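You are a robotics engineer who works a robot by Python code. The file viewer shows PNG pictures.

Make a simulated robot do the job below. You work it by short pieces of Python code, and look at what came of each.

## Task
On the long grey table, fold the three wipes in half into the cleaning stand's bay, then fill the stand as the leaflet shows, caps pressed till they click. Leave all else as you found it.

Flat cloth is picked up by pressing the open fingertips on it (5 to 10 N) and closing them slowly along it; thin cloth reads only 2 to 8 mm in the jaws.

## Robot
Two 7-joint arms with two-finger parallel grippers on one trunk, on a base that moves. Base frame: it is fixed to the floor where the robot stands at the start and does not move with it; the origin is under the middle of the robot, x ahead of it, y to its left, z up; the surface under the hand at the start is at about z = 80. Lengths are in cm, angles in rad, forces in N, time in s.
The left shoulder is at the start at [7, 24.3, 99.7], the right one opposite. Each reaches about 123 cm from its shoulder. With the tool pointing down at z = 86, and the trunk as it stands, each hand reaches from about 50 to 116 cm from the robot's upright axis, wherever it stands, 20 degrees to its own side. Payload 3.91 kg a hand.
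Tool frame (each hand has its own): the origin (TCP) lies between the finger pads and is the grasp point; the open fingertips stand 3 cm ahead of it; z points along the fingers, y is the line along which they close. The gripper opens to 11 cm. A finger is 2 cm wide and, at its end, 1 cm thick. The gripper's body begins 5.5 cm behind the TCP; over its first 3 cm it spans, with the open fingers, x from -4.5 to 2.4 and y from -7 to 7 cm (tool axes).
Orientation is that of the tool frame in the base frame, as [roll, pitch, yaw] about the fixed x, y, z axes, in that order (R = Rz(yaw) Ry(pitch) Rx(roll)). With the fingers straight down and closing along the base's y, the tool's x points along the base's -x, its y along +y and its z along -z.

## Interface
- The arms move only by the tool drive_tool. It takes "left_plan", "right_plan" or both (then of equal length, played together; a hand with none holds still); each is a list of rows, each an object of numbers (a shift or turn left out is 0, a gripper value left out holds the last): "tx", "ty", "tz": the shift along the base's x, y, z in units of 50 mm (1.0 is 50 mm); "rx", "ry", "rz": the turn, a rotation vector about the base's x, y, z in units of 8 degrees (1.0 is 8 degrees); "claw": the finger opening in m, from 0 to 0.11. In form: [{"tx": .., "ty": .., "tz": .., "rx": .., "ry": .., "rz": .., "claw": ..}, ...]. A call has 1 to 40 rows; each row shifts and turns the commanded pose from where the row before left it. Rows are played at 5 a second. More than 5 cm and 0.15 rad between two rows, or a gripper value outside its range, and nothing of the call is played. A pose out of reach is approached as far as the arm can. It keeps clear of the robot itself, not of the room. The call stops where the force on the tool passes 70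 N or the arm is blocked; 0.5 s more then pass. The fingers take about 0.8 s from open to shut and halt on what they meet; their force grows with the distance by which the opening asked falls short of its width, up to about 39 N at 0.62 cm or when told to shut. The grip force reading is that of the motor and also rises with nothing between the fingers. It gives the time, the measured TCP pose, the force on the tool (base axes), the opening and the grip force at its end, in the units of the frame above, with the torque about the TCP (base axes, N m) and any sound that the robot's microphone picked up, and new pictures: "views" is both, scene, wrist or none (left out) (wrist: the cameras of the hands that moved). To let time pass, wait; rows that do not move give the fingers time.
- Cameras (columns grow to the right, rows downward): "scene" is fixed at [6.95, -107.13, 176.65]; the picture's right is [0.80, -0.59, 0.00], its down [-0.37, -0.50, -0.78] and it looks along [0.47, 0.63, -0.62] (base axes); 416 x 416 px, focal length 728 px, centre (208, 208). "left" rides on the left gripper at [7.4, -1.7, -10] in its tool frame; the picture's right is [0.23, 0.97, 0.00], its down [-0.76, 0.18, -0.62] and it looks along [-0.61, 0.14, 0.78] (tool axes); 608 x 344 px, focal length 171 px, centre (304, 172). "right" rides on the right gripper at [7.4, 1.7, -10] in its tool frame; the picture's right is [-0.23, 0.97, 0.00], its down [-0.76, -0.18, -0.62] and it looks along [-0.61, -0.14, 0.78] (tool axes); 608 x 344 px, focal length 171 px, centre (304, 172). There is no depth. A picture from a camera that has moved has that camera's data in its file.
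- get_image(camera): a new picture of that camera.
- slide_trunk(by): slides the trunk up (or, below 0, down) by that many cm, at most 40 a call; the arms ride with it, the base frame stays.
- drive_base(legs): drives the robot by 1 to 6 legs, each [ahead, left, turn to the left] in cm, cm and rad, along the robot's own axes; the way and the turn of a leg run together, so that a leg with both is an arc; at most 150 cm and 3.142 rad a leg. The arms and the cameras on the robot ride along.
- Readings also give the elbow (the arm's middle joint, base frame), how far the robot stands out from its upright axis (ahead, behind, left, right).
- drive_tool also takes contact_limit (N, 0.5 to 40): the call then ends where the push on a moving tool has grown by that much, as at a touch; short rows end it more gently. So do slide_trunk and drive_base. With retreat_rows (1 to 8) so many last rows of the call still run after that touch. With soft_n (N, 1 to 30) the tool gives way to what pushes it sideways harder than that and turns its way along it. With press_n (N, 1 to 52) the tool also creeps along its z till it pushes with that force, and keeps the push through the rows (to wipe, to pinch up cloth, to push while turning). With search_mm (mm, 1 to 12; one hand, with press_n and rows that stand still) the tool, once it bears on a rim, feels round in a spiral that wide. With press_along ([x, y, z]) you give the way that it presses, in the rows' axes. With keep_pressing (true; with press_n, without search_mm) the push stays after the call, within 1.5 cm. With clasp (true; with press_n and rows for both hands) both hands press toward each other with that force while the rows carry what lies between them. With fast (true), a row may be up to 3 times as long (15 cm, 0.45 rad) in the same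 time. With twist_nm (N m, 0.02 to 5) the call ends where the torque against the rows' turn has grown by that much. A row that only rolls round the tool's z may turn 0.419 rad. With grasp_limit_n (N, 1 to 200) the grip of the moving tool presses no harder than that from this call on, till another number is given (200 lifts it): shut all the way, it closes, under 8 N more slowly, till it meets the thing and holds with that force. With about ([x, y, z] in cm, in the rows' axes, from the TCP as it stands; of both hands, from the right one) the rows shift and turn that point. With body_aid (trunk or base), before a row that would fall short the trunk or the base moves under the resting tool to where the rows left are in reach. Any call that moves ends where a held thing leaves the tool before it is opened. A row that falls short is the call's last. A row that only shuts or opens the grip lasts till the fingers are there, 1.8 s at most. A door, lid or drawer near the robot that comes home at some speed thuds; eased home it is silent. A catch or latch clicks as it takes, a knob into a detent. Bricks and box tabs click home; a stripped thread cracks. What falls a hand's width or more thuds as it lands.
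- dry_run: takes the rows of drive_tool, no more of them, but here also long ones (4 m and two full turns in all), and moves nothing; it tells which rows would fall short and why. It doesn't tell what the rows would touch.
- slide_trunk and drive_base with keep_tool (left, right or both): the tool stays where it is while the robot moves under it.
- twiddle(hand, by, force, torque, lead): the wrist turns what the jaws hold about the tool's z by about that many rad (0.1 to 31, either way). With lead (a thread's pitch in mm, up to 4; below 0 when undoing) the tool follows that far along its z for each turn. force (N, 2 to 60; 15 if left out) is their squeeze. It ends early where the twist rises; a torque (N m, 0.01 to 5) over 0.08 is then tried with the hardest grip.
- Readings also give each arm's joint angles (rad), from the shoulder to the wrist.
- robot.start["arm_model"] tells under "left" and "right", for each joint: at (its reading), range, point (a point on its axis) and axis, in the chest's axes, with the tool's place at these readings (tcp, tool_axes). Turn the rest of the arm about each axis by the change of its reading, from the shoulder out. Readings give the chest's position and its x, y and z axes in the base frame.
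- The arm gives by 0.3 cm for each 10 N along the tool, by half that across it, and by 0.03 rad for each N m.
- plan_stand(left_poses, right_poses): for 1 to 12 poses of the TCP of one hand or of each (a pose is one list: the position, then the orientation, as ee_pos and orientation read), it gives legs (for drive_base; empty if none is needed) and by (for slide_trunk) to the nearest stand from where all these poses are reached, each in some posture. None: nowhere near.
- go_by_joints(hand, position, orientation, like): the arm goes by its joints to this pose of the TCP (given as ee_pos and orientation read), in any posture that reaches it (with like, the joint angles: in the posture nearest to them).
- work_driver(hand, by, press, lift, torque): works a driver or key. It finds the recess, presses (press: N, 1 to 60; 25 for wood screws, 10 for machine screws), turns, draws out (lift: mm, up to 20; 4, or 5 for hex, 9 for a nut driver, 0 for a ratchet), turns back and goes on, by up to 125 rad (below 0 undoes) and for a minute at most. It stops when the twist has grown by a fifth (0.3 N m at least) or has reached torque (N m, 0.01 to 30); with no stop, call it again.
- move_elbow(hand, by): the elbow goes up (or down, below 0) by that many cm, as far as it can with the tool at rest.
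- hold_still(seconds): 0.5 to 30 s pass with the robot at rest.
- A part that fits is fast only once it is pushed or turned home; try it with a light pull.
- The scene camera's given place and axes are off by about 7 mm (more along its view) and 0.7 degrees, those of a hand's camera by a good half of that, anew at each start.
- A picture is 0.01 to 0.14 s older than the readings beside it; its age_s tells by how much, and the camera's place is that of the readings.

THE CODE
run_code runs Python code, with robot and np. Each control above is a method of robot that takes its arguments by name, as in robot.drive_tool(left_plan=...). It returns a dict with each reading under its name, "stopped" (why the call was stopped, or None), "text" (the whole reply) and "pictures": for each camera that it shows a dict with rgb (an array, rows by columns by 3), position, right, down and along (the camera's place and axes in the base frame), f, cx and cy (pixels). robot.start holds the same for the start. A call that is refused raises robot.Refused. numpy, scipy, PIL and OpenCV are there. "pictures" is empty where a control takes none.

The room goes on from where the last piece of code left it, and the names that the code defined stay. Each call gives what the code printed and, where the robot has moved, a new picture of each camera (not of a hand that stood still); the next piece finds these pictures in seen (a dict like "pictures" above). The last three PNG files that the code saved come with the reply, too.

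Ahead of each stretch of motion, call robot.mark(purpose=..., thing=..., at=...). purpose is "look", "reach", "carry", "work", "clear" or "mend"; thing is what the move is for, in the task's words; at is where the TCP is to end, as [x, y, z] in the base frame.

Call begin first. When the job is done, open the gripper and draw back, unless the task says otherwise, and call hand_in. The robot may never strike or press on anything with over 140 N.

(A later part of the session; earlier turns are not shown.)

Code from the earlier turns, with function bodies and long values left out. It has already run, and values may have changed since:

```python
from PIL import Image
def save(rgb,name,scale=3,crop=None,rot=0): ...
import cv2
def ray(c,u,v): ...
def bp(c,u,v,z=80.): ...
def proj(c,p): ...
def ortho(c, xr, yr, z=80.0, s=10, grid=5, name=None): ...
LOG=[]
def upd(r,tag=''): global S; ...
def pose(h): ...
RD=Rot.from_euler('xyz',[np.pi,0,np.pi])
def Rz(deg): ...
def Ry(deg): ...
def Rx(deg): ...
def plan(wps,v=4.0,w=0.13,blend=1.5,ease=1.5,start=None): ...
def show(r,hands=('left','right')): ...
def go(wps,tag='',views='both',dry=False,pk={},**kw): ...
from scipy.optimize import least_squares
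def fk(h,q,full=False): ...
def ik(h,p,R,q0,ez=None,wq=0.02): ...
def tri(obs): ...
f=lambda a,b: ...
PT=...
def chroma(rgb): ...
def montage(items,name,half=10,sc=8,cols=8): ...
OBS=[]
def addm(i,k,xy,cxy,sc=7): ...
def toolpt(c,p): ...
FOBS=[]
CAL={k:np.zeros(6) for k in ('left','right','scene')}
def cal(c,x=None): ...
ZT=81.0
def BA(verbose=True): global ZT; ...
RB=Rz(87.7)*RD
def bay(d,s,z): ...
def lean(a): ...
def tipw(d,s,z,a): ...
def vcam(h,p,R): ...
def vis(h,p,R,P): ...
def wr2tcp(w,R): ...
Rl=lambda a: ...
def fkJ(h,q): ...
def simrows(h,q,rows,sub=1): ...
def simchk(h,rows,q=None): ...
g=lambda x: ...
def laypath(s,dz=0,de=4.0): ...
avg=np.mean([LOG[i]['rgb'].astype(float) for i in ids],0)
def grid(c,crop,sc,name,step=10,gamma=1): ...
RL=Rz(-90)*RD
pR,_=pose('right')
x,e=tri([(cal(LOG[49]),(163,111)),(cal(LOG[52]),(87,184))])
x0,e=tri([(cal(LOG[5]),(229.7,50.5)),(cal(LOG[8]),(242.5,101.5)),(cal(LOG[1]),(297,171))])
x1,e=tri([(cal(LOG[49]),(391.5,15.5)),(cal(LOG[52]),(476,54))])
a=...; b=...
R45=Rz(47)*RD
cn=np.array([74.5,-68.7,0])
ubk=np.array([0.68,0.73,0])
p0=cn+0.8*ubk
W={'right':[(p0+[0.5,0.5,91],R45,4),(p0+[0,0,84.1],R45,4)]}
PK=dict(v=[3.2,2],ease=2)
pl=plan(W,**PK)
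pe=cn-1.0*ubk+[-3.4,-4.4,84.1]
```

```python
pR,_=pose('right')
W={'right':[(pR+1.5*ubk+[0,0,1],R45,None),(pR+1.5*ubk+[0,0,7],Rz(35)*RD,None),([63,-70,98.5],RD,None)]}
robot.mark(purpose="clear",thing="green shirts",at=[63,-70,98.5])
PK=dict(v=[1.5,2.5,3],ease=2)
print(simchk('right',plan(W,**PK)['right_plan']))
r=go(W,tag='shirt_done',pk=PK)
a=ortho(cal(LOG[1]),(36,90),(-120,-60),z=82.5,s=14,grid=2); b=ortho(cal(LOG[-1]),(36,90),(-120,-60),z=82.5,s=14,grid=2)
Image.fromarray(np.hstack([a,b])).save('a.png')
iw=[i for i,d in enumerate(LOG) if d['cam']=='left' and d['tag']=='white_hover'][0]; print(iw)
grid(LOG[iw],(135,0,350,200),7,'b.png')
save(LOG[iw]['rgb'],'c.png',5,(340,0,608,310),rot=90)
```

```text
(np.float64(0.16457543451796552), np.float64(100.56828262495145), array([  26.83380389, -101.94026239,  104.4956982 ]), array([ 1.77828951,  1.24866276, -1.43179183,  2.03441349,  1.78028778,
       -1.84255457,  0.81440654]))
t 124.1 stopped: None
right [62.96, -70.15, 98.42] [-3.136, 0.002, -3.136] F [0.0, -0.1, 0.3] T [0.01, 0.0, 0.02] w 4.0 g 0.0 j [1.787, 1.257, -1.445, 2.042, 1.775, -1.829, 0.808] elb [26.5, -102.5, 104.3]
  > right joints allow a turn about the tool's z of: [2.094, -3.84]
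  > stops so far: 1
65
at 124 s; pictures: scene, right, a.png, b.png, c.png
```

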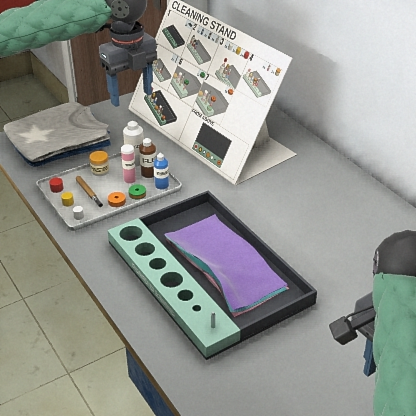

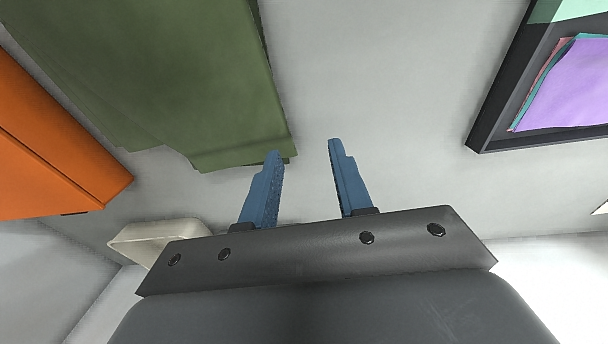

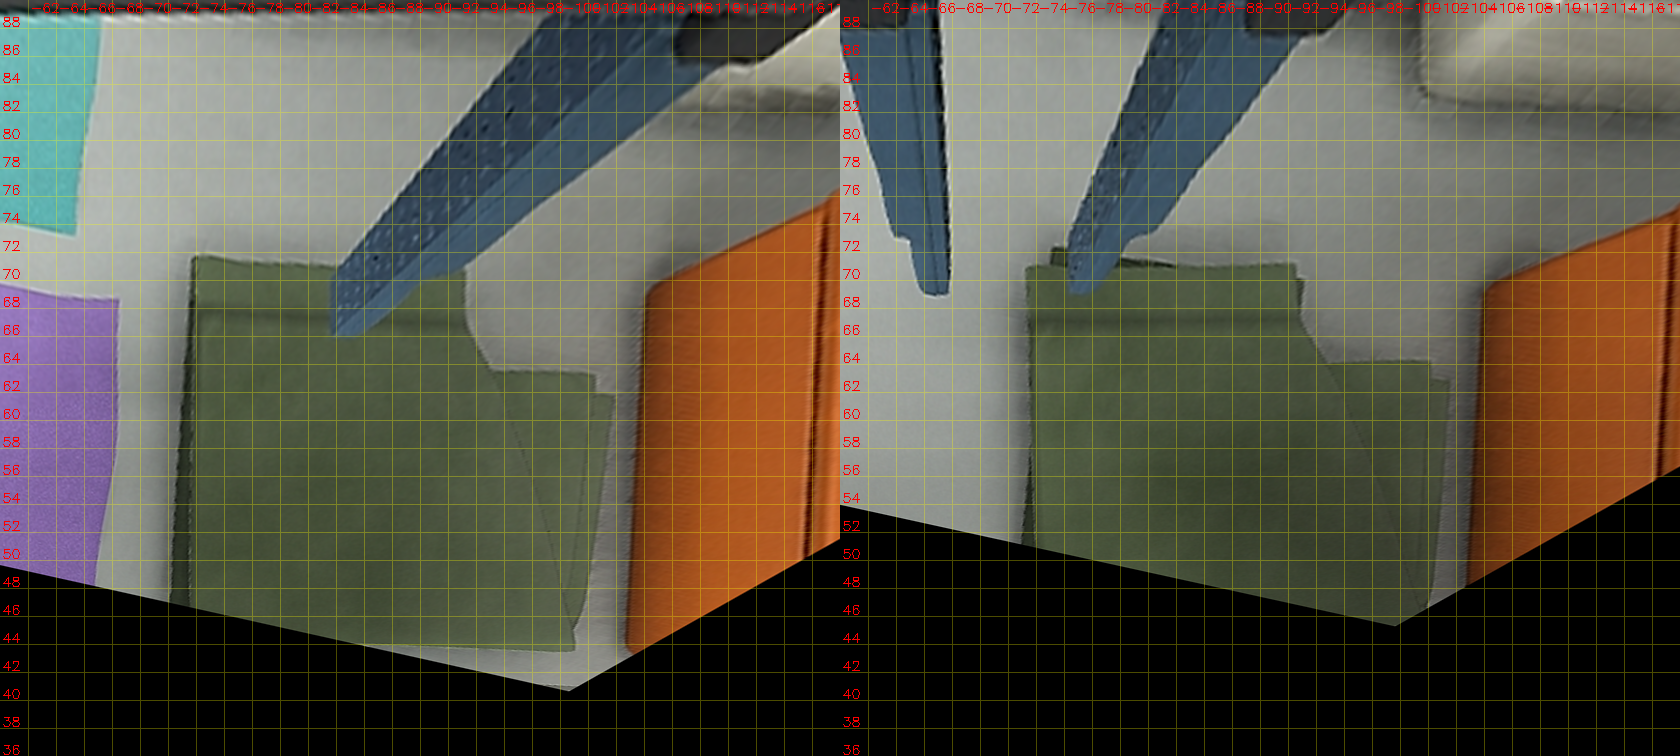

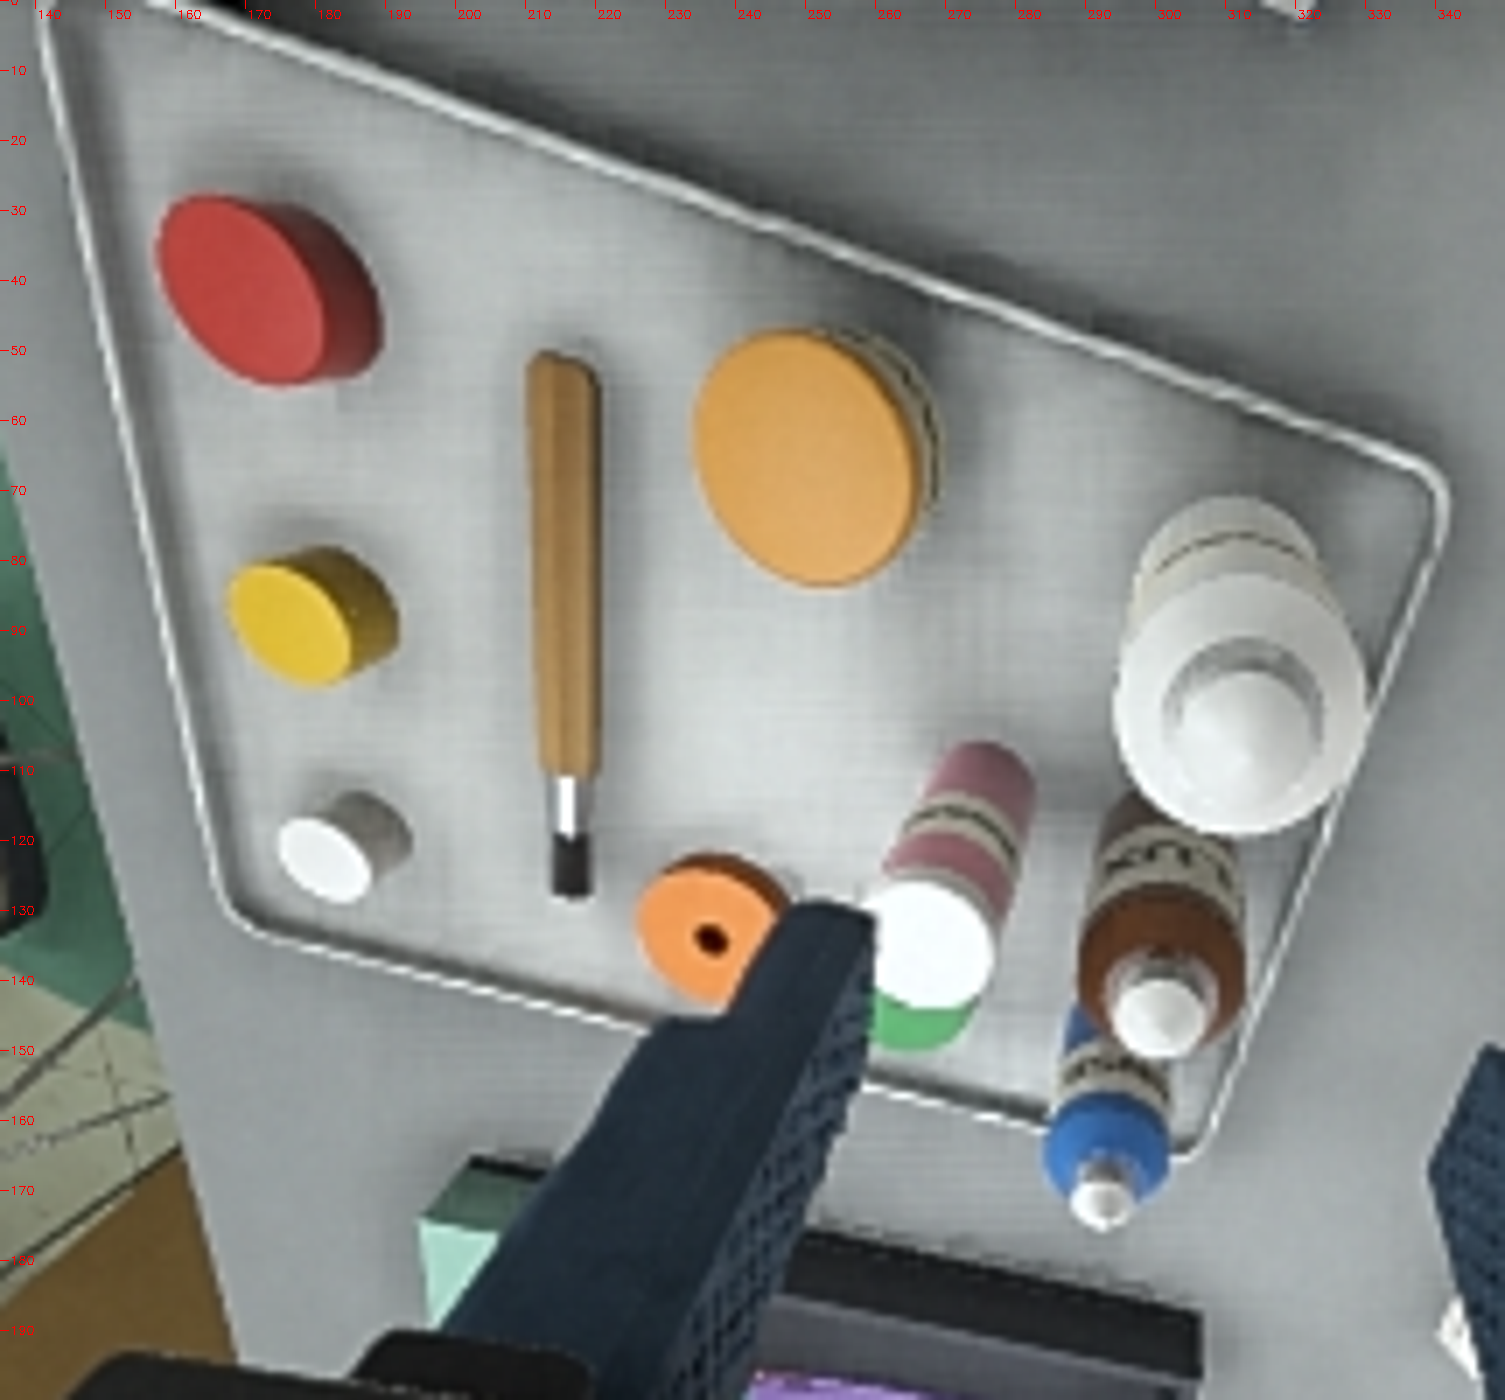

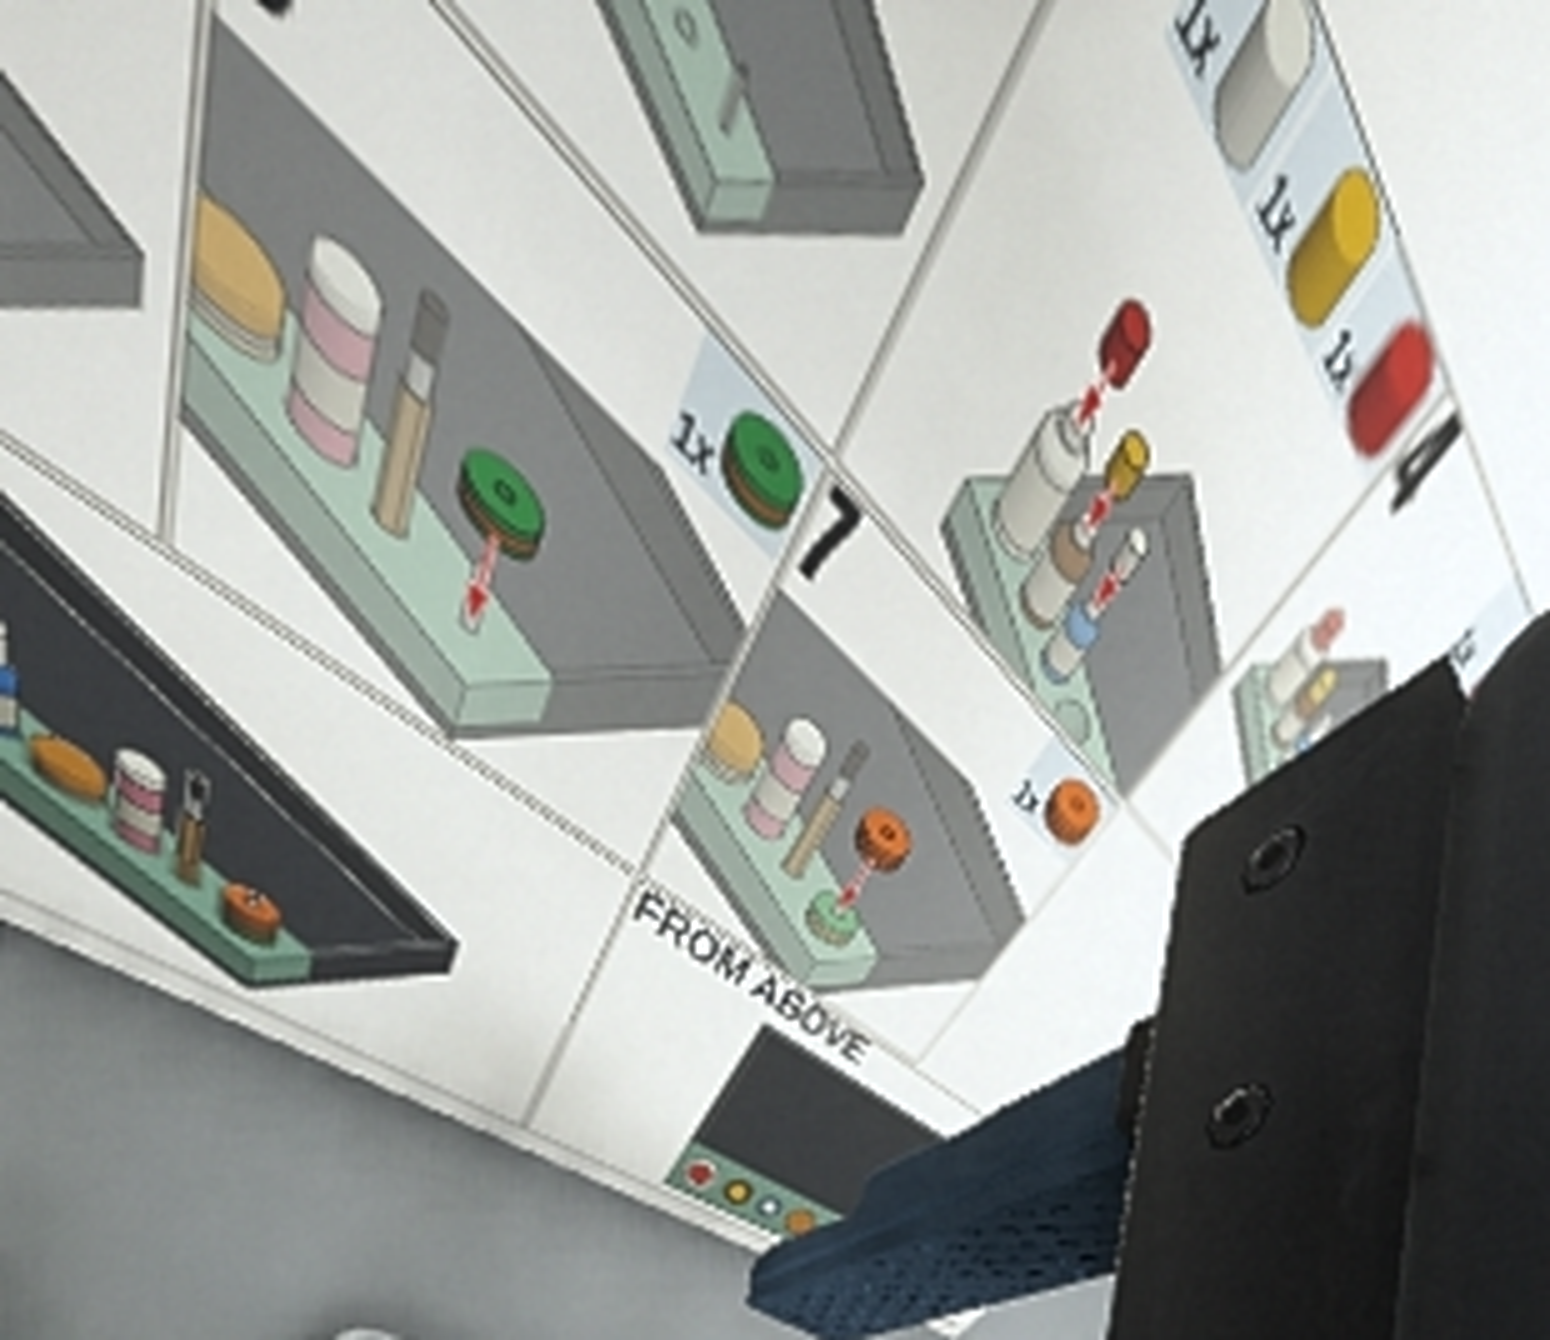

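```python
from scipy.ndimage import map_coordinates
def samp(c,uv):
    im=c['rgb'].astype(float)
    return np.stack([map_coordinates(im[...,k],[uv[...,1]-0.5,uv[...,0]-0.5],order=1,mode='nearest') for k in range(3)],-1)
def circ_edges(c,cx,cy,cz,r,win=0.35,n=48,test=None,ang=None):
    th=np.linspace(0,2*np.pi,n,endpoint=False) if ang is None else np.radians(ang)
    rr=np.linspace(r-win,r+win,41)
    P=np.stack([cx+rr[None]*np.cos(th)[:,None],cy+rr[None]*np.sin(th)[:,None],np.full((len(th),41),cz)],-1)
    if ((P-c['position'])@c['along']).min()<=1: return np.zeros((0,2))
    uv=proj(c,P); H,Wd=c['rgb'].shape[:2]; col=samp(c,uv); out=[]
    for j in range(len(th)):
        if uv[j,:,0].min()<1 or uv[j,:,0].max()>Wd-1 or uv[j,:,1].min()<1 or uv[j,:,1].max()>H-1: continue
        a,b=col[j,:5].mean(0),col[j,-5:].mean(0)
        if test and not test(a,b): continue
        d=b-a
        if np.linalg.norm(d)<18: continue
        s=((col[j]-a)@d)/(d@d); k=np.where((s[:-1]<0.5)&(s[1:]>=0.5))[0]
        if len(k)!=1: continue
        k=k[0]; f=(0.5-s[k])/(s[k+1]-s[k]); out.append(uv[j,k]*(1-f)+uv[j,k+1]*f)
    return np.array(out).reshape(-1,2)
def bpn(c,uv,z):
    d=c['along']+np.outer((uv[:,0]-c['cx'])/c['f'],c['right'])+np.outer((uv[:,1]-c['cy'])/c['f'],c['down'])
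    return c['position']+d*((z-c['position'][2])/d[:,2])[:,None]
def fitc(P,r=None):
    x0=np.r_[P[:,:2].mean(0),1.5]
    s=least_squares(lambda x:np.r_[np.hypot(P[:,0]-x[0],P[:,1]-x[1])-x[2],0 if r is None else 3*(x[2]-r)],x0,loss='soft_l1',f_scale=0.03); return s.x,np.sqrt(np.mean(s.fun**2))
HZ=83.6
HO={'h1':[57.4,-10.0,2.25],'h2':[57.2,-15.6,1.9],'h3':[57.0,-20.5,1.6],'h4':[56.8,-25.6,2.05],'h5':[56.6,-30.4,1.4],'h6':[56.45,-34.1,0.78]}
mint=lambda a,b:(b[1]>b[0]+12) and b[1]>100 and a[1]<0.8*b[1]
CE={}
for i in (7,11,19,20,22,23,25,26,43,44,47,55,56,58,59,61,62,67):
    c=cal(LOG[i]); ln=f"{i} {c['cam'][0]} "
    for k,(x,y,r) in HO.items():
        for win in (0.6,0.35):
            e=circ_edges(c,x,y,HZ,r,win=min(win,r*0.7) if c['cam']!='scene' else 0.55,test=mint)
            if len(e)<22: break
            (x,y,r),rms=fitc(bpn(c,e,HZ))
        if len(e)>=22 and rms<0.08: CE[(i,k)]=e; ln+=f'| {k} {x:.2f} {y:.2f} {r:.2f} '
    print(ln)
```

```text
7 s | h1 57.47 -10.32 2.23 | h2 57.24 -15.88 1.89 | h3 57.03 -20.75 1.58 | h4 56.82 -25.81 2.03 | h5 56.61 -30.58 1.38 | h6 56.46 -34.34 0.75 
11 l | h1 57.62 -9.78 2.26 | h2 57.38 -15.37 1.92 | h3 57.18 -20.25 1.62 
19 r | h1 57.75 -10.02 2.24 | h2 57.54 -15.59 1.90 | h3 57.35 -20.46 1.61 | h4 57.14 -25.52 2.06 | h5 56.95 -30.29 1.42 | h6 56.81 -34.04 0.78 
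20 l | h1 57.64 -9.84 2.25 | h2 57.42 -15.42 1.91 | h3 57.21 -20.29 1.61 | h4 56.99 -25.37 2.07 | h5 56.80 -30.15 1.43 
22 r 
23 l | h2 57.47 -15.51 1.91 | h3 57.27 -20.33 1.62 
25 r | h3 57.16 -20.46 1.59 | h4 56.98 -25.53 2.06 | h5 56.78 -30.29 1.42 | h6 56.63 -34.04 0.78 
26 l | h2 57.41 -15.46 1.90 | h3 57.20 -20.31 1.61 | h4 56.98 -25.37 2.06 
43 r | h1 57.75 -10.07 2.24 | h2 57.53 -15.64 1.90 | h3 57.34 -20.50 1.60 | h4 57.14 -25.55 2.06 | h5 56.94 -30.31 1.42 | h6 56.80 -34.07 0.78 
44 l | h1 57.65 -9.82 2.25 | h2 57.41 -15.40 1.91 | h3 57.21 -20.27 1.61 | h4 56.99 -25.35 2.07 | h5 56.80 -30.12 1.43 
47 l | h2 57.46 -15.52 1.90 | h3 57.27 -20.34 1.62 
55 r | h1 57.75 -10.07 2.24 | h2 57.53 -15.63 1.89 | h3 57.35 -20.49 1.61 | h4 57.14 -25.55 2.06 | h5 56.95 -30.31 1.42 | h6 56.81 -34.07 0.78 
56 l | h2 57.69 -15.34 1.90 | h3 57.48 -20.18 1.59 | h4 57.25 -25.21 2.03 | h5 57.03 -29.95 1.39 | h6 56.85 -33.72 0.73 
58 r | h5 56.72 -30.43 1.41 | h6 56.57 -34.16 0.79 
59 l | h1 57.64 -9.75 2.22 | h2 57.39 -15.18 1.88 
61 r | h2 57.38 -15.64 1.88 | h3 57.19 -20.50 1.60 | h4 56.97 -25.56 2.05 | h5 56.77 -30.31 1.42 | h6 56.62 -34.07 0.78 
62 l | h1 57.65 -9.80 2.25 | h2 57.41 -15.33 1.90 | h3 57.19 -20.18 1.59 | h4 56.97 -25.23 2.02 | h5 56.78 -30.00 1.40 
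67 r | h3 57.25 -20.56 1.61 | h4 57.05 -25.56 2.05 | h5 56.85 -30.27 1.42
at 124 s; pictures: none, as the robot has not moved
```

```python
def BA2():
    global HZ
    keys=[k for k in PT if any(o[1]==k for o in OBS)]; hk=list(HO)
    ids=sorted(set(o[0] for o in OBS)|set(o[0] for o in FOBS)|set(i for i,k in CE))
    hid=[i for i in ids if LOG[i]['cam']!='scene']
    x0=np.concatenate([CAL['left'],CAL['right'],CAL['scene'],[ZT,1,3,0,HZ]]+[PT[k] for k in keys]+[HO[k] for k in hk]+[np.zeros(6*len(hid))])
    n1=23+3*len(keys); n2=n1+3*len(hk)
    def res(x,det=False):
        C={'left':x[0:6],'right':x[6:12],'scene':x[12:18]}; zt,hx,tz,dy,hz=x[18:23]; Pp={k:x[23+3*j:26+3*j] for j,k in enumerate(keys)}
        Hh={k:x[n1+3*j:n1+3*j+3] for j,k in enumerate(hk)}; D={i:x[n2+6*j:n2+6*j+6] for j,i in enumerate(hid)}
        c0={i:cal(LOG[i],C[LOG[i]['cam']]) for i in ids}; cams={i:(cal(c0[i],D[i]) if i in D else c0[i]) for i in ids}
        e=[(proj(cams[i],Pp[k])-(u,v))/0.5 for i,k,u,v in OBS]
        e+=[(proj(c0[i],toolpt(LOG[i],[sx*hx,sy*(LOG[i]['width']/2+dy),tz]))-(u,v))/0.5 for i,sx,sy,u,v in FOBS]
        for (i,k),E in CE.items():
            E=E[::3]; P=bpn(cams[i],E,hz); dist=np.linalg.norm(P[0]-cams[i]['position'])
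            e.append((np.hypot(P[:,0]-Hh[k][0],P[:,1]-Hh[k][1])-Hh[k][2])/(0.5*dist/cams[i]['f']))
        for k in ('left','right'): e+=[C[k][:3]/0.35,C[k][3:]/0.35]
        e+=[C['scene'][:3]/[0.6,0.6,1.2],C['scene'][3:]/0.6,np.array([(zt-80)/0.1,(hx-1)/0.1,(tz-3)/0.1,dy/0.15])]
        e+=[np.array([(Pp[k][2]-zt-0.1)/0.12 for k in keys])]+[D[i]/[.06,.06,.06,.1,.1,.1] for i in hid]
        return np.concatenate(e)
    s=least_squares(res,x0,loss='soft_l1',f_scale=2,max_nfev=12); x=s.x
    CAL['left'],CAL['right'],CAL['scene']=x[0:6],x[6:12],x[12:18]; HZ=x[22]
    sd=np.sqrt(np.diag(np.linalg.pinv(s.jac.T@s.jac)))
    for j,k in enumerate(CAL): print(k,CAL[k].round(2),'sd',sd[6*j:6*j+6].round(2))
    print(x[18:23].round(2),sd[22].round(2),np.sqrt(np.mean(s.fun**2)))
    for j,k in enumerate(hk): HO[k]=x[n1+3*j:n1+3*j+3]; print(k,HO[k].round(2))
BA2()
for i in (11,20,23,26,44,56,59,62,19,25,58,61,7):
    c=cal(LOG[i]); print(i,c['cam'][0],[(k,(fitc(bpn(c,E,HZ))[0][:2]-HO[k][:2]).round(2).tolist()) for (j,k),E in CE.items() if j==i and k in('h1','h3','h5')])
```

```text
left [ 0.12 -0.3   0.51  0.31 -0.09 -0.28] sd [0.03 0.05 0.07 0.08 0.08 0.08]
right [-0.16 -0.66  0.23  0.05  0.15 -0.42] sd [0.03 0.05 0.07 0.08 0.08 0.09]
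scene [-0.04 -0.05 -0.79 -0.29 -0.78 -0.39] sd [0.27 0.29 0.24 0.11 0.11 0.09]
[8.003e+01 9.700e-01 2.940e+00 8.000e-02 8.343e+01] 0.07 0.32494577651159445
h1 [57.62 -9.83  2.26]
h2 [ 57.38 -15.41   1.92]
h3 [ 57.17 -20.3    1.63]
h4 [ 56.95 -25.4    2.07]
h5 [ 56.75 -30.19   1.43]
h6 [ 56.59 -33.97   0.78]
11 l [('h1', [-0.04, 0.05]), ('h3', [-0.04, 0.03])]
20 l [('h1', [-0.03, 0.01]), ('h3', [-0.02, -0.01]), ('h5', [-0.02, -0.01])]
23 l [('h3', [0.03, 0.01])]
26 l [('h3', [-0.01, 0.0])]
44 l [('h1', [-0.02, 0.04]), ('h3', [-0.03, 0.01]), ('h5', [-0.02, 0.02])]
56 l [('h3', [0.02, -0.02]), ('h5', [0.0, -0.01])]
59 l [('h1', [0.0, 0.03])]
62 l [('h1', [-0.02, -0.01]), ('h3', [-0.03, -0.02]), ('h5', [-0.01, -0.04])]
19 r [('h1', [0.01, 0.07]), ('h3', [0.03, 0.02]), ('h5', [0.02, 0.02])]
25 r [('h3', [-0.04, 0.02]), ('h5', [-0.02, 0.01])]
58 r [('h5', [-0.04, -0.01])]
61 r [('h3', [-0.0, -0.02]), ('h5', [-0.01, -0.01])]
7 s [('h1', [0.01, 0.02]), ('h3', [-0.0, -0.01]), ('h5', [-0.01, -0.01])]
at 124 s; pictures: none, as the robot has not moved
```

```python
SC=cal(LOG[0]); SC['rgb']=avg.astype(np.uint8)
def fit3(views,init,wins=(0.5,0.35,0.25),zsig=None,rsig=None,angs=None):
    x=np.array(init,float)
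    for win in wins:
        Es=[circ_edges(c,*x,win=max(win,1.8*np.linalg.norm(x[:3]-c['position'])/c['f']),ang=None if angs is None else angs[j]) for j,c in enumerate(views)]
        def res(y):
            e=[]
            for c,E in zip(views,Es):
                if len(E): P=bpn(c,E,y[2]); e.append((np.hypot(P[:,0]-y[0],P[:,1]-y[1])-y[3]))
            e.append([0.05*(y[2]-init[2])/(zsig or 3),0.05*(y[3]-init[3])/(rsig or 2)])
            return np.concatenate(e)
        s=least_squares(res,x,loss='cauchy',f_scale=0.04); x=s.x
    return x,[len(E) for E in Es],np.median(np.abs(s.fun))
def drawc(c,circs,crop,sc,name=None,gamma=1):
    im=grid(c,crop,sc,None,gamma=gamma); th=np.linspace(0,2*np.pi,60)
    for x,y,z,r in circs:
        uv=(proj(c,np.stack([x+r*np.cos(th),y+r*np.sin(th),z+0*th],1))-crop[:2])*sc
        for p in uv: cv2.circle(im,(int(p[0]),int(p[1])),1,(255,0,255),-1)
    if name: Image.fromarray(im).save(name)
    return im
c65=cal(LOG[65]); TOP={}
for k,a,b,r in [('red',(56,181.3),(169.5,41.3),1.4),('yellow',(67.2,195.5),(176.3,89),1.2),('wcap',(78,209.2),(181.3,122.6),1.0),('jar',(98.7,156),(250,65.3),2.0),('pink',(127.5,148),(267.3,135),1.35),('orange',(116.7,197.3),(236.6,133.7),1.8),
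   ('white_n',(132.7,124.5),(313.6,104.6),1.1),('brown_n',(147,141),(300.6,144.8),0.85),('blue_n',(160.5,155.8),(292.3,171.2),0.7)]:
    p,e=tri([(SC,a),(c65,b)]); x,n,m=fit3([SC,c65],[*p,r],zsig=0.3); TOP[k]=x; print(k,p.round(2),e,x.round(2),n,m.round(3))
drawc(c65,TOP.values(),(135,0,350,200),7,'a.png'); _=drawc(SC,TOP.values(),(30,110,190,235),9,'b.png')
```

```text
red [53.82 15.78 82.5 ] [0.03, 0.03] [53.78 15.71 82.47  1.41] [48, 48] 0.018
yellow [53.47  9.79 82.48] [0.03, 0.03] [53.45  9.73 82.46  1.2 ] [48, 48] 0.011
wcap [53.16  4.29 82.46] [0.03, 0.03] [53.14  4.25 82.52  1.03] [48, 48] 0.017
jar [64.71 15.93 84.69] [0.05, 0.05] [64.67 15.78 84.79  2.  ] [48, 48] 0.023
pink [68.44  9.02 89.12] [0.04, 0.04] [68.38  8.96 89.14  1.37] [48, 45] 0.04
orange [62.13  3.99 81.69] [0.06, 0.06] [62.11  3.94 81.7   1.88] [48, 40] 0.02
white_n [73.31 14.74 90.37] [0.02, 0.02] [73.24 14.61 90.65  1.11] [48, 36] 0.03
brown_n [73.19  8.7  89.25] [0.05, 0.05] [73.19  8.62 89.36  0.92] [48, 48] 0.031
blue_n [73.07  3.17 88.45] [0.07, 0.07] [73.08  3.1  88.54  0.73] [48, 48] 0.025
at 124 s; pictures: a.png, b.png
```

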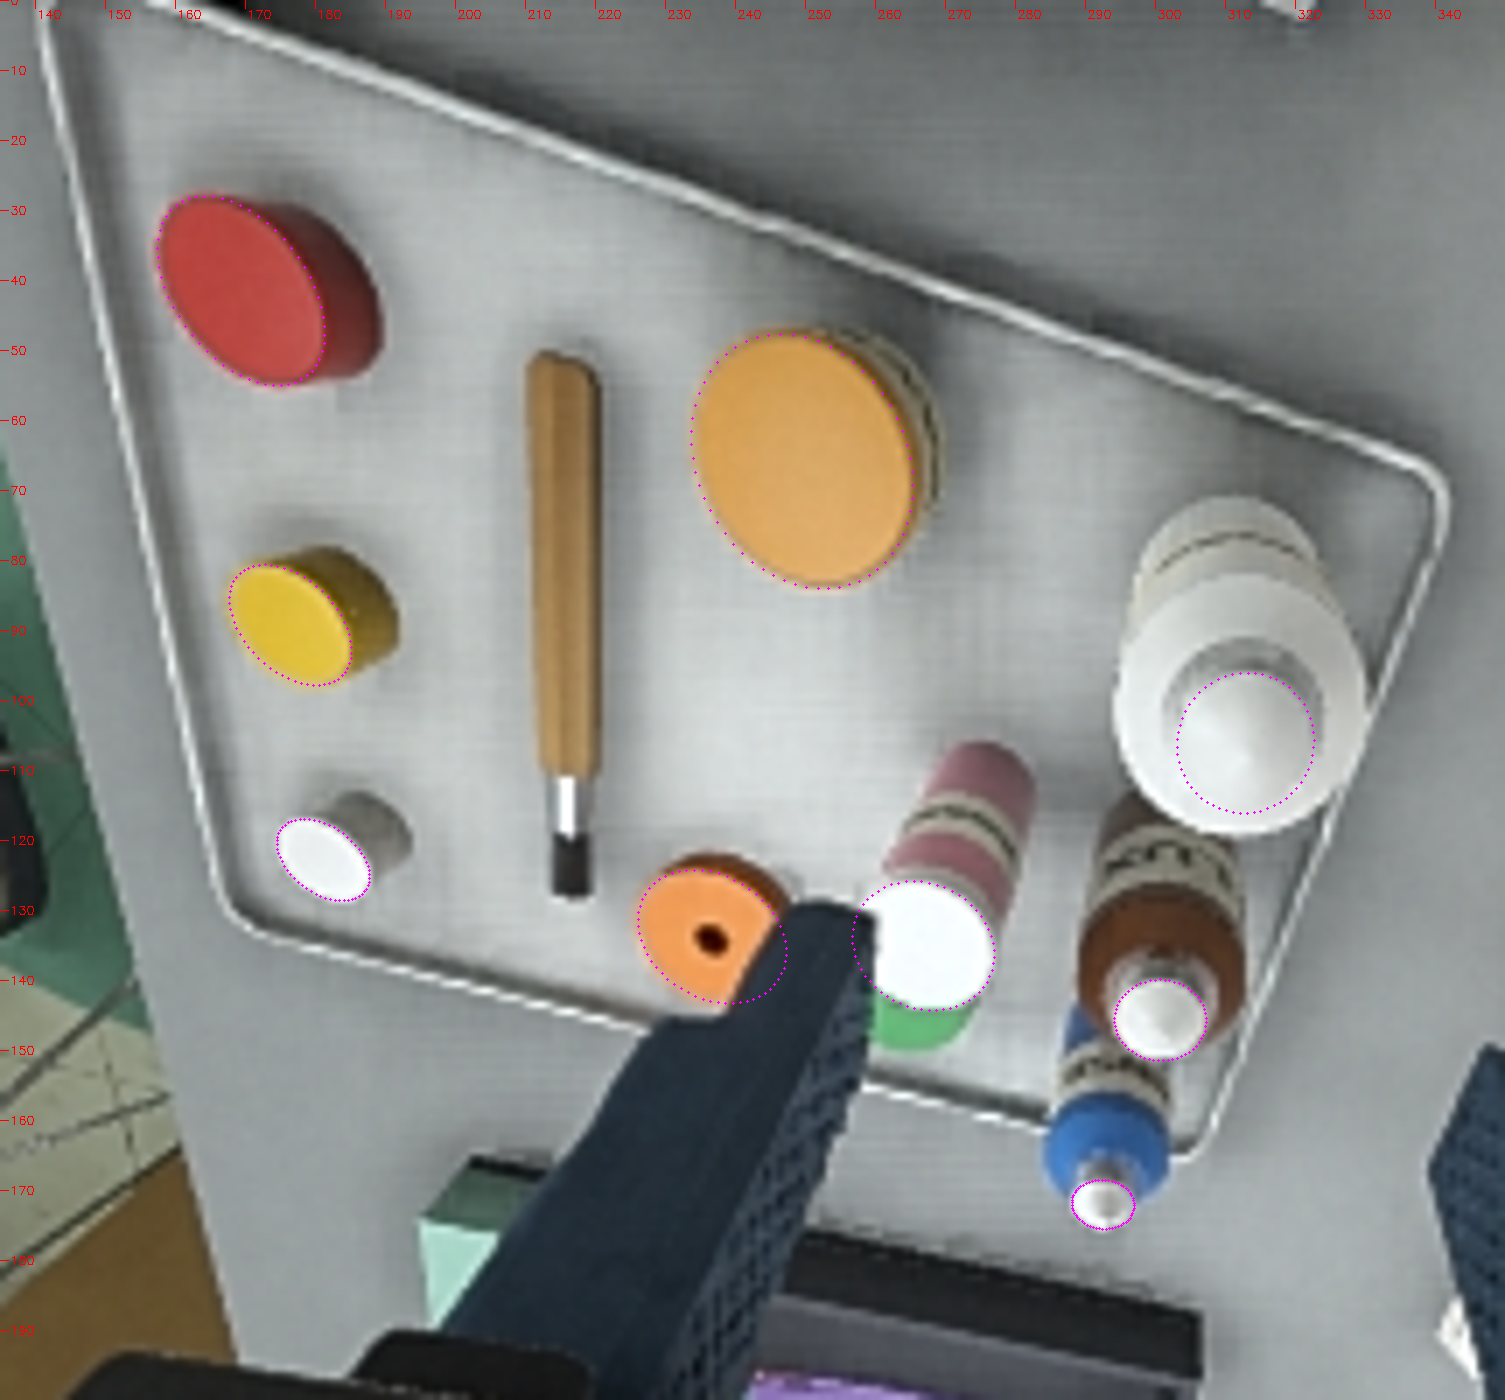

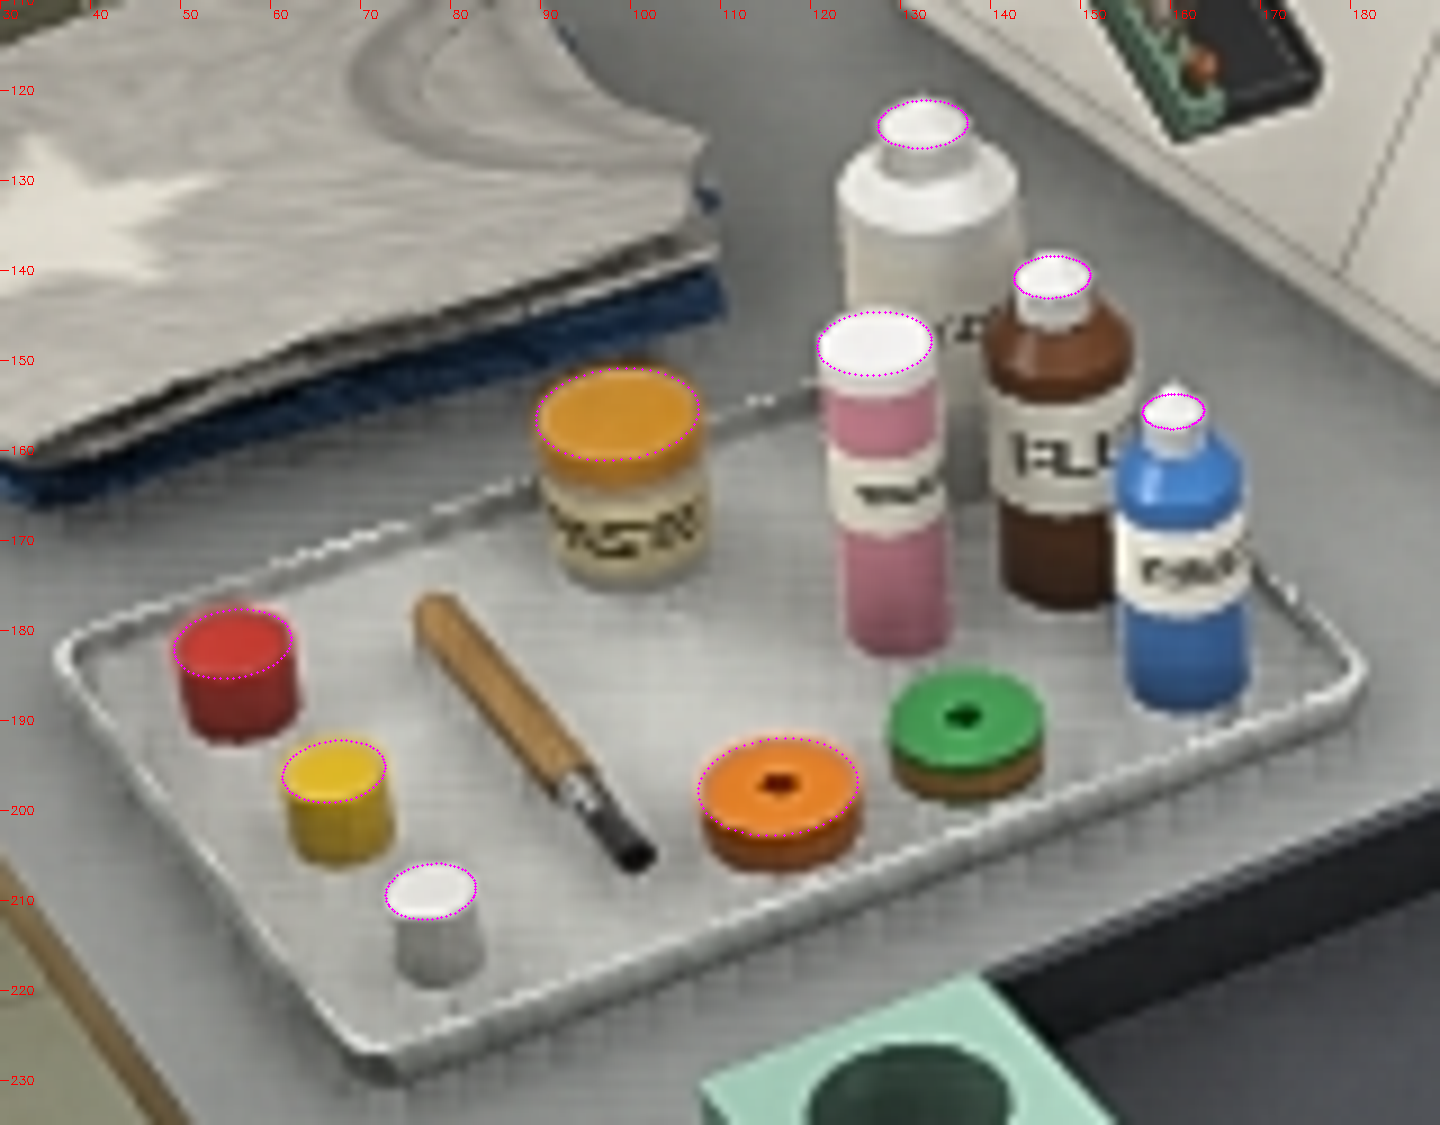

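```python
def grip(h,lim,tag='',views='wrist'):
    r=upd(robot.drive_tool(**{h+'_plan':[{'claw':0.0}]},grasp_limit_n=lim,views=views),tag); show(r,[h]); return r
def safe(W,PK,zmin=96):
    pl=plan(W,**PK); t=robot.dry_run(**pl)['text']; ok='every row' in t
    for h in W:
        mg,ez,el,q=simchk(h,pl[h+'_plan']); print(h,len(pl[h+'_plan']),'rows; margin',round(mg,2),'elbow min z',round(ez,1),'end',el.round(0),q.round(2)); ok&=ez>zmin
    if not ok: print(t)
    assert ok
g=np.array([73.25,14.65,88.3])
W={'left':[(g+[0,0,6.5],RL,6.0),(g,RL,6.0)]}; PK=dict(v=[2.5,1.8],ease=2)
safe(W,PK)
robot.mark(purpose="reach",thing="white bottle",at=list(g))
r=go(W,tag='white_at',pk=PK,views='wrist')
grid(LOG[-1],(200,60,420,240),6,'a.png')
```

```text
left 9 rows; margin 0.12 elbow min z 99.7 end [ 32.  45. 100.] [ 1.56  1.15 -1.4   1.86  1.61 -1.72 -0.86]
t 126.2 stopped: None
left [73.2, 14.66, 88.29] [3.14, 0.002, 1.569] F [0.0, 0.0, 0.2] T [0.02, -0.02, 0.02] w 6.03 g 0.0 j [1.555, 1.148, -1.391, 1.855, 1.607, -1.724, -0.862] elb [32.6, 44.1, 99.8]
  > left joints allow a turn about the tool's z of: [2.094, -3.84]
  > stops so far: 1
at 126 s; pictures: scene, left, a.png
```

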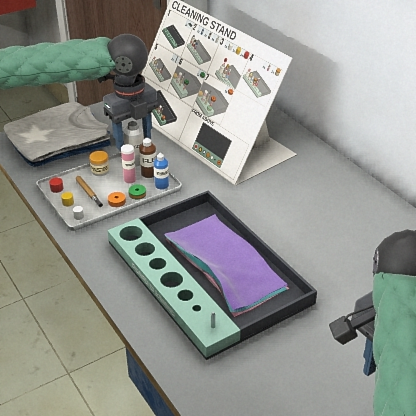

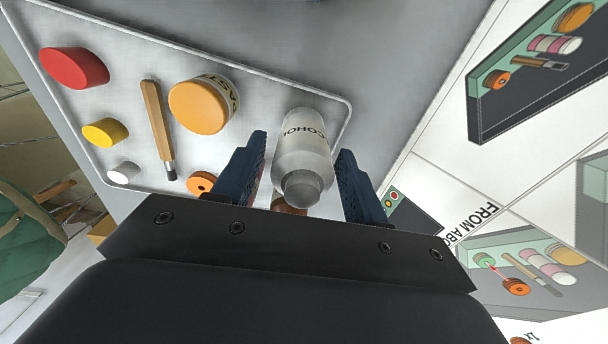

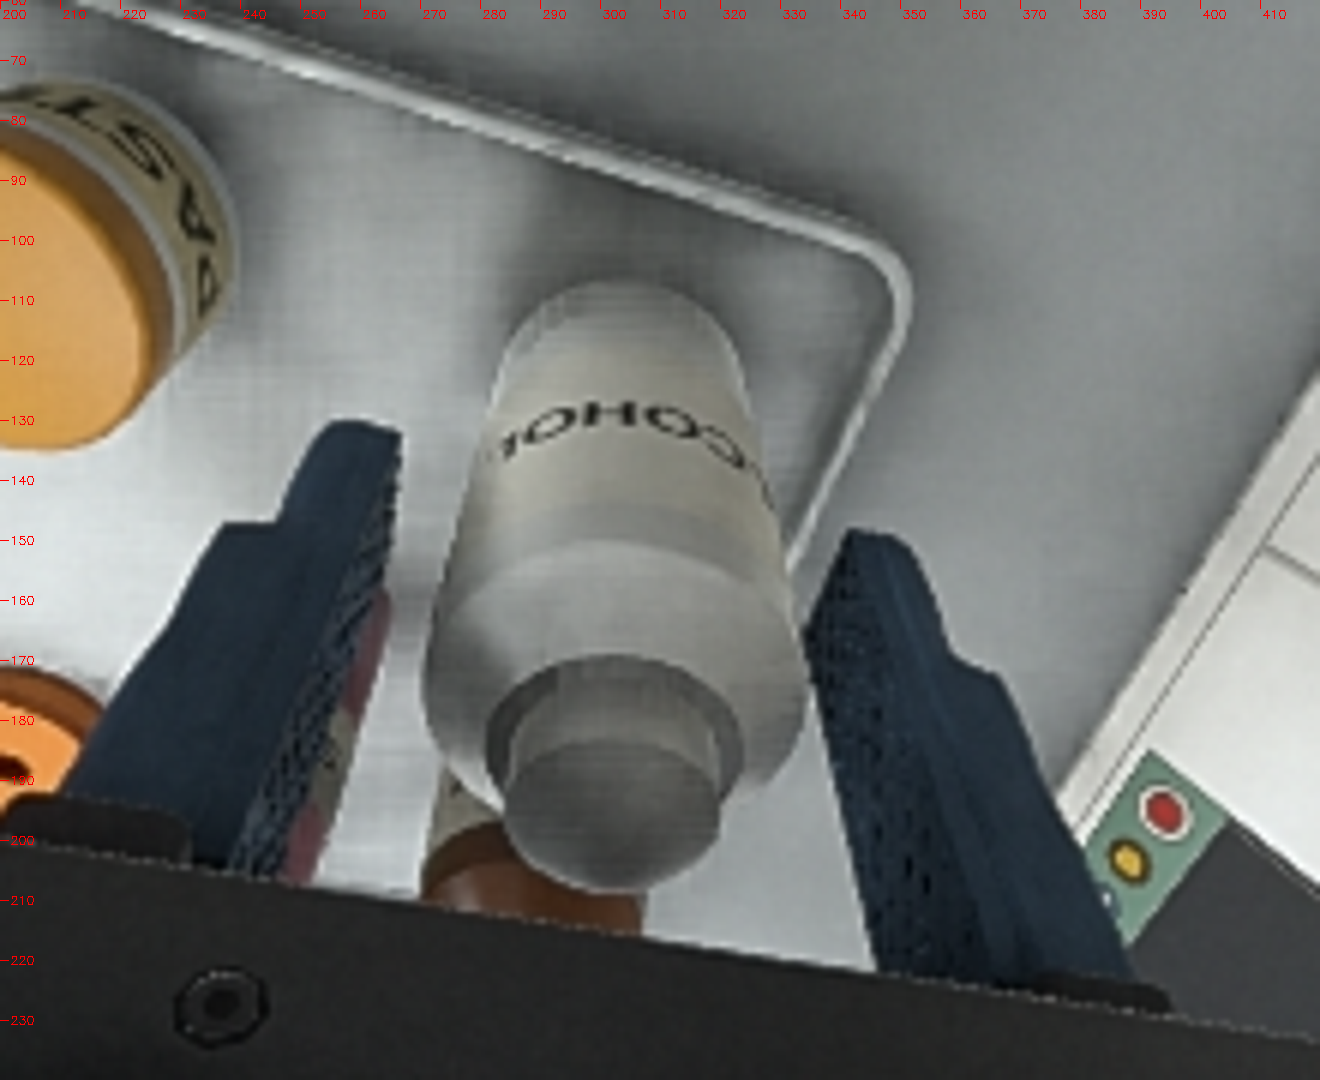

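```python
iat=len(LOG)-1; cA=cal(LOG[iat])
for k in ('red','yellow','wcap','jar','white_n'):
    x,n,m=fit3([SC,c65,cA],TOP[k],wins=(0.3,0.2)); print(k,x.round(2),n,m.round(3)); TOP[k]=x
r=grip('left',15,'white_grip')
assert 3.7<r['left_width']<4.6
p,_=pose('left'); h=HO['h1']
W={'left':[(p+[0,0,8],RL,None),(p+[-3,-1,11],RL,None),([h[0]+1,h[1]+4,97],RL,None),([h[0],h[1],94],RL,None),([h[0],h[1],92.2],RL,None)]}; PK=dict(v=[2.2,2.6,3,2.2,1.2],ease=2)
safe(W,PK)
robot.mark(purpose="carry",thing="white bottle",at=[float(h[0]),float(h[1]),88.4])
r=go(W,tag='white_over',pk=PK)
def cyl(x,y,z0,z1,r): return [(x,y,z0,r),(x,y,z1,r)]
p,_=pose('left')
_=drawc(cal(LOG[-1]),[(h[0],h[1],HZ,h[2])]+cyl(p[0],p[1],p[2]-7.95,p[2]+0.3,2.13),(240,70,370,220),8,'a.png')
```

```text
red [53.77 15.7  82.49  1.41] [48, 48, 48] 0.019
yellow [53.44  9.72 82.48  1.21] [48, 48, 48] 0.018
wcap [53.14  4.25 82.52  1.04] [48, 48, 48] 0.017
jar [64.67 15.79 84.78  2.  ] [48, 48, 48] 0.026
white_n [73.22 14.62 90.65  1.1 ] [48, 32, 43] 0.025
t 127.6 stopped: None
left [73.23, 14.69, 88.26] [-3.138, 0.002, 1.569] F [-0.2, 0.0, 0.3] T [0.02, -0.03, 0.0] w 4.35 g 13.1 j [1.553, 1.147, -1.389, 1.854, 1.609, -1.728, -0.862] elb [32.7, 44.0, 99.8]
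  > left joints allow a turn about the tool's z of: [2.094, -3.84]
  > stops so far: 1
left 19 rows; margin 0.14 elbow min z 99.6 end [ 42.  38. 102.] [ 1.63  0.92 -1.37  2.25  1.75 -1.74 -0.22]
t 132.5 stopped: None
left [57.65, -9.8, 92.22] [3.138, 0.002, 1.569] F [0.0, -0.2, -0.8] T [0.03, 0.0, 0.02] w 4.35 g 11.8 j [1.63, 0.93, -1.363, 2.253, 1.751, -1.74, -0.227] elb [42.3, 37.4, 102.4]
  > left joints allow a turn about the tool's z of: [2.793, -3.316]
  > stops so far: 1
at 132 s; pictures: scene, left, a.png
```

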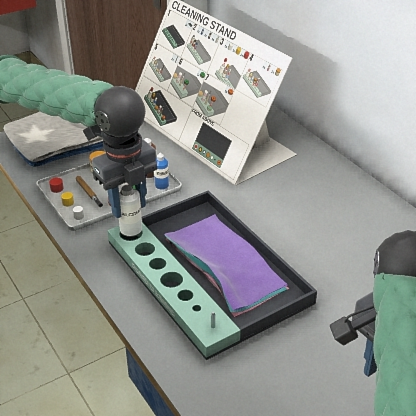

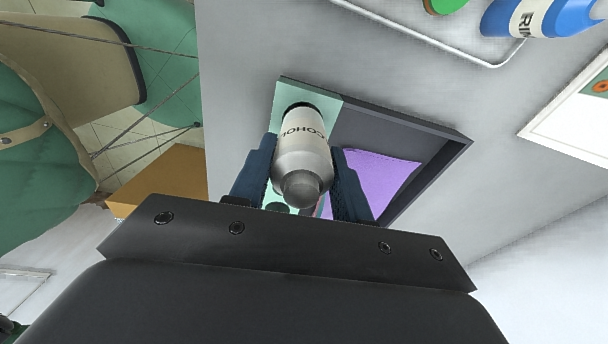

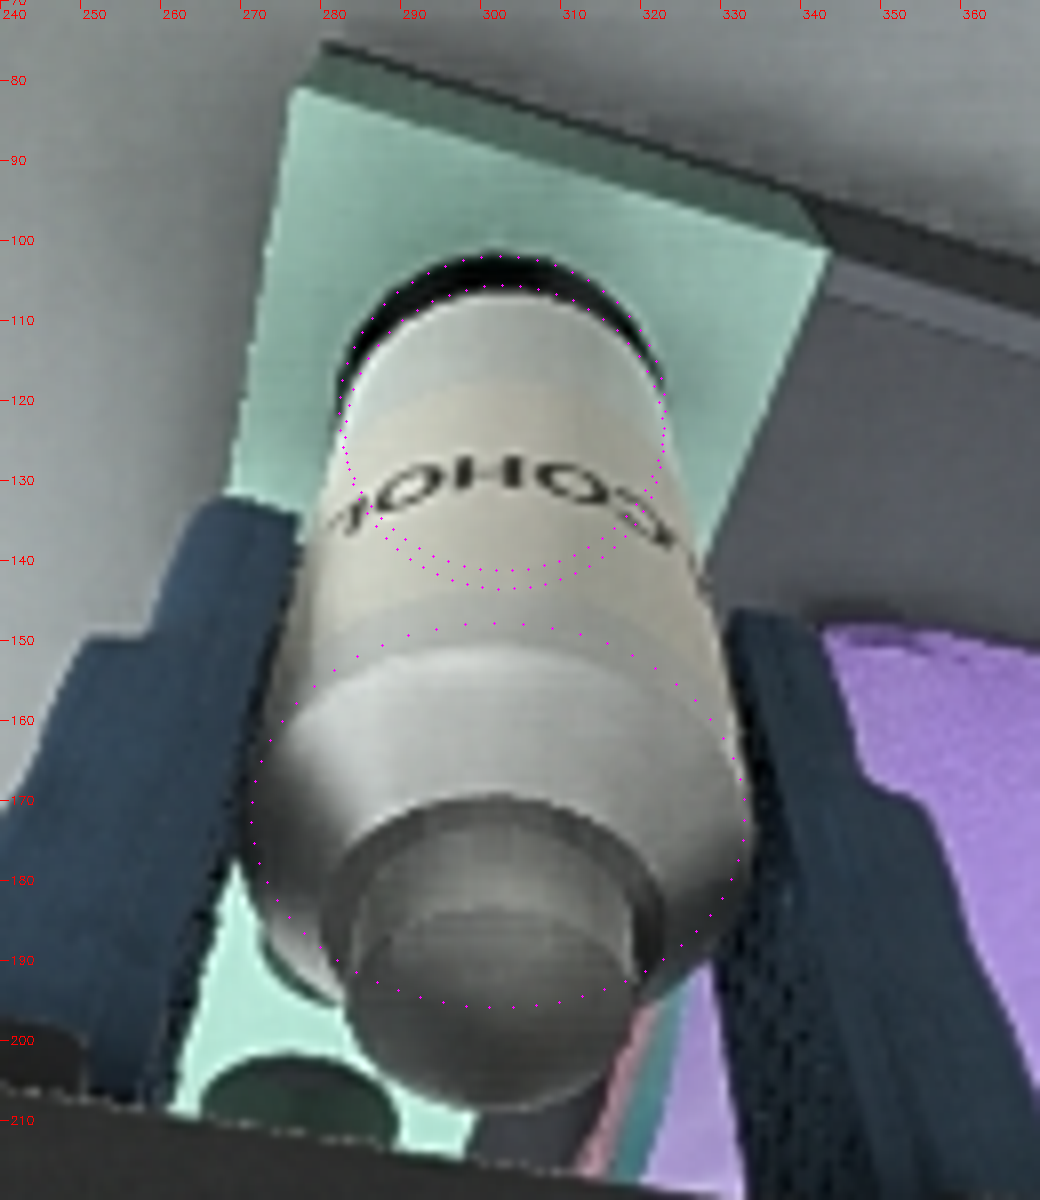

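```python
def lower(h,dz,lim=5,step=0.5,dxy=(0,0),tag='',views='wrist',**kw):
    n=max(1,int(np.ceil(dz/step))); rows=[{'tz':-dz/n/5} for _ in range(n)]
    rows[0].update(tx=float(dxy[0]/5),ty=float(dxy[1]/5))
    r=upd(robot.drive_tool(**{h+'_plan':rows},contact_limit=lim,views=views,**kw),tag); show(r,[h]); return r
r=lower('left',4.3,lim=5,tag='white_in')
```

```text
t 134.9 stopped: stopped in row 9 (left hand): the force on the tool changed by as much as was asked; the commanded pose now lies on the row's line, as far along as the tool got
left [57.62, -9.77, 88.62] [3.138, 0.002, 1.569] F [0.4, 0.2, 1.0] T [-0.01, -0.03, 0.02] w 4.35 g 11.8 j [1.599, 0.939, -1.403, 2.269, 1.696, -1.7, -0.23] elb [42.0, 37.7, 100.9]
  > left joints allow a turn about the tool's z of: [2.793, -3.142]
  > stops so far: 1
  > stopped in row 9 (left hand): the force on the tool changed by as much as was asked; the commanded pose now lies on the row's line, as far along as the tool got
at 135 s; pictures: scene, left
```

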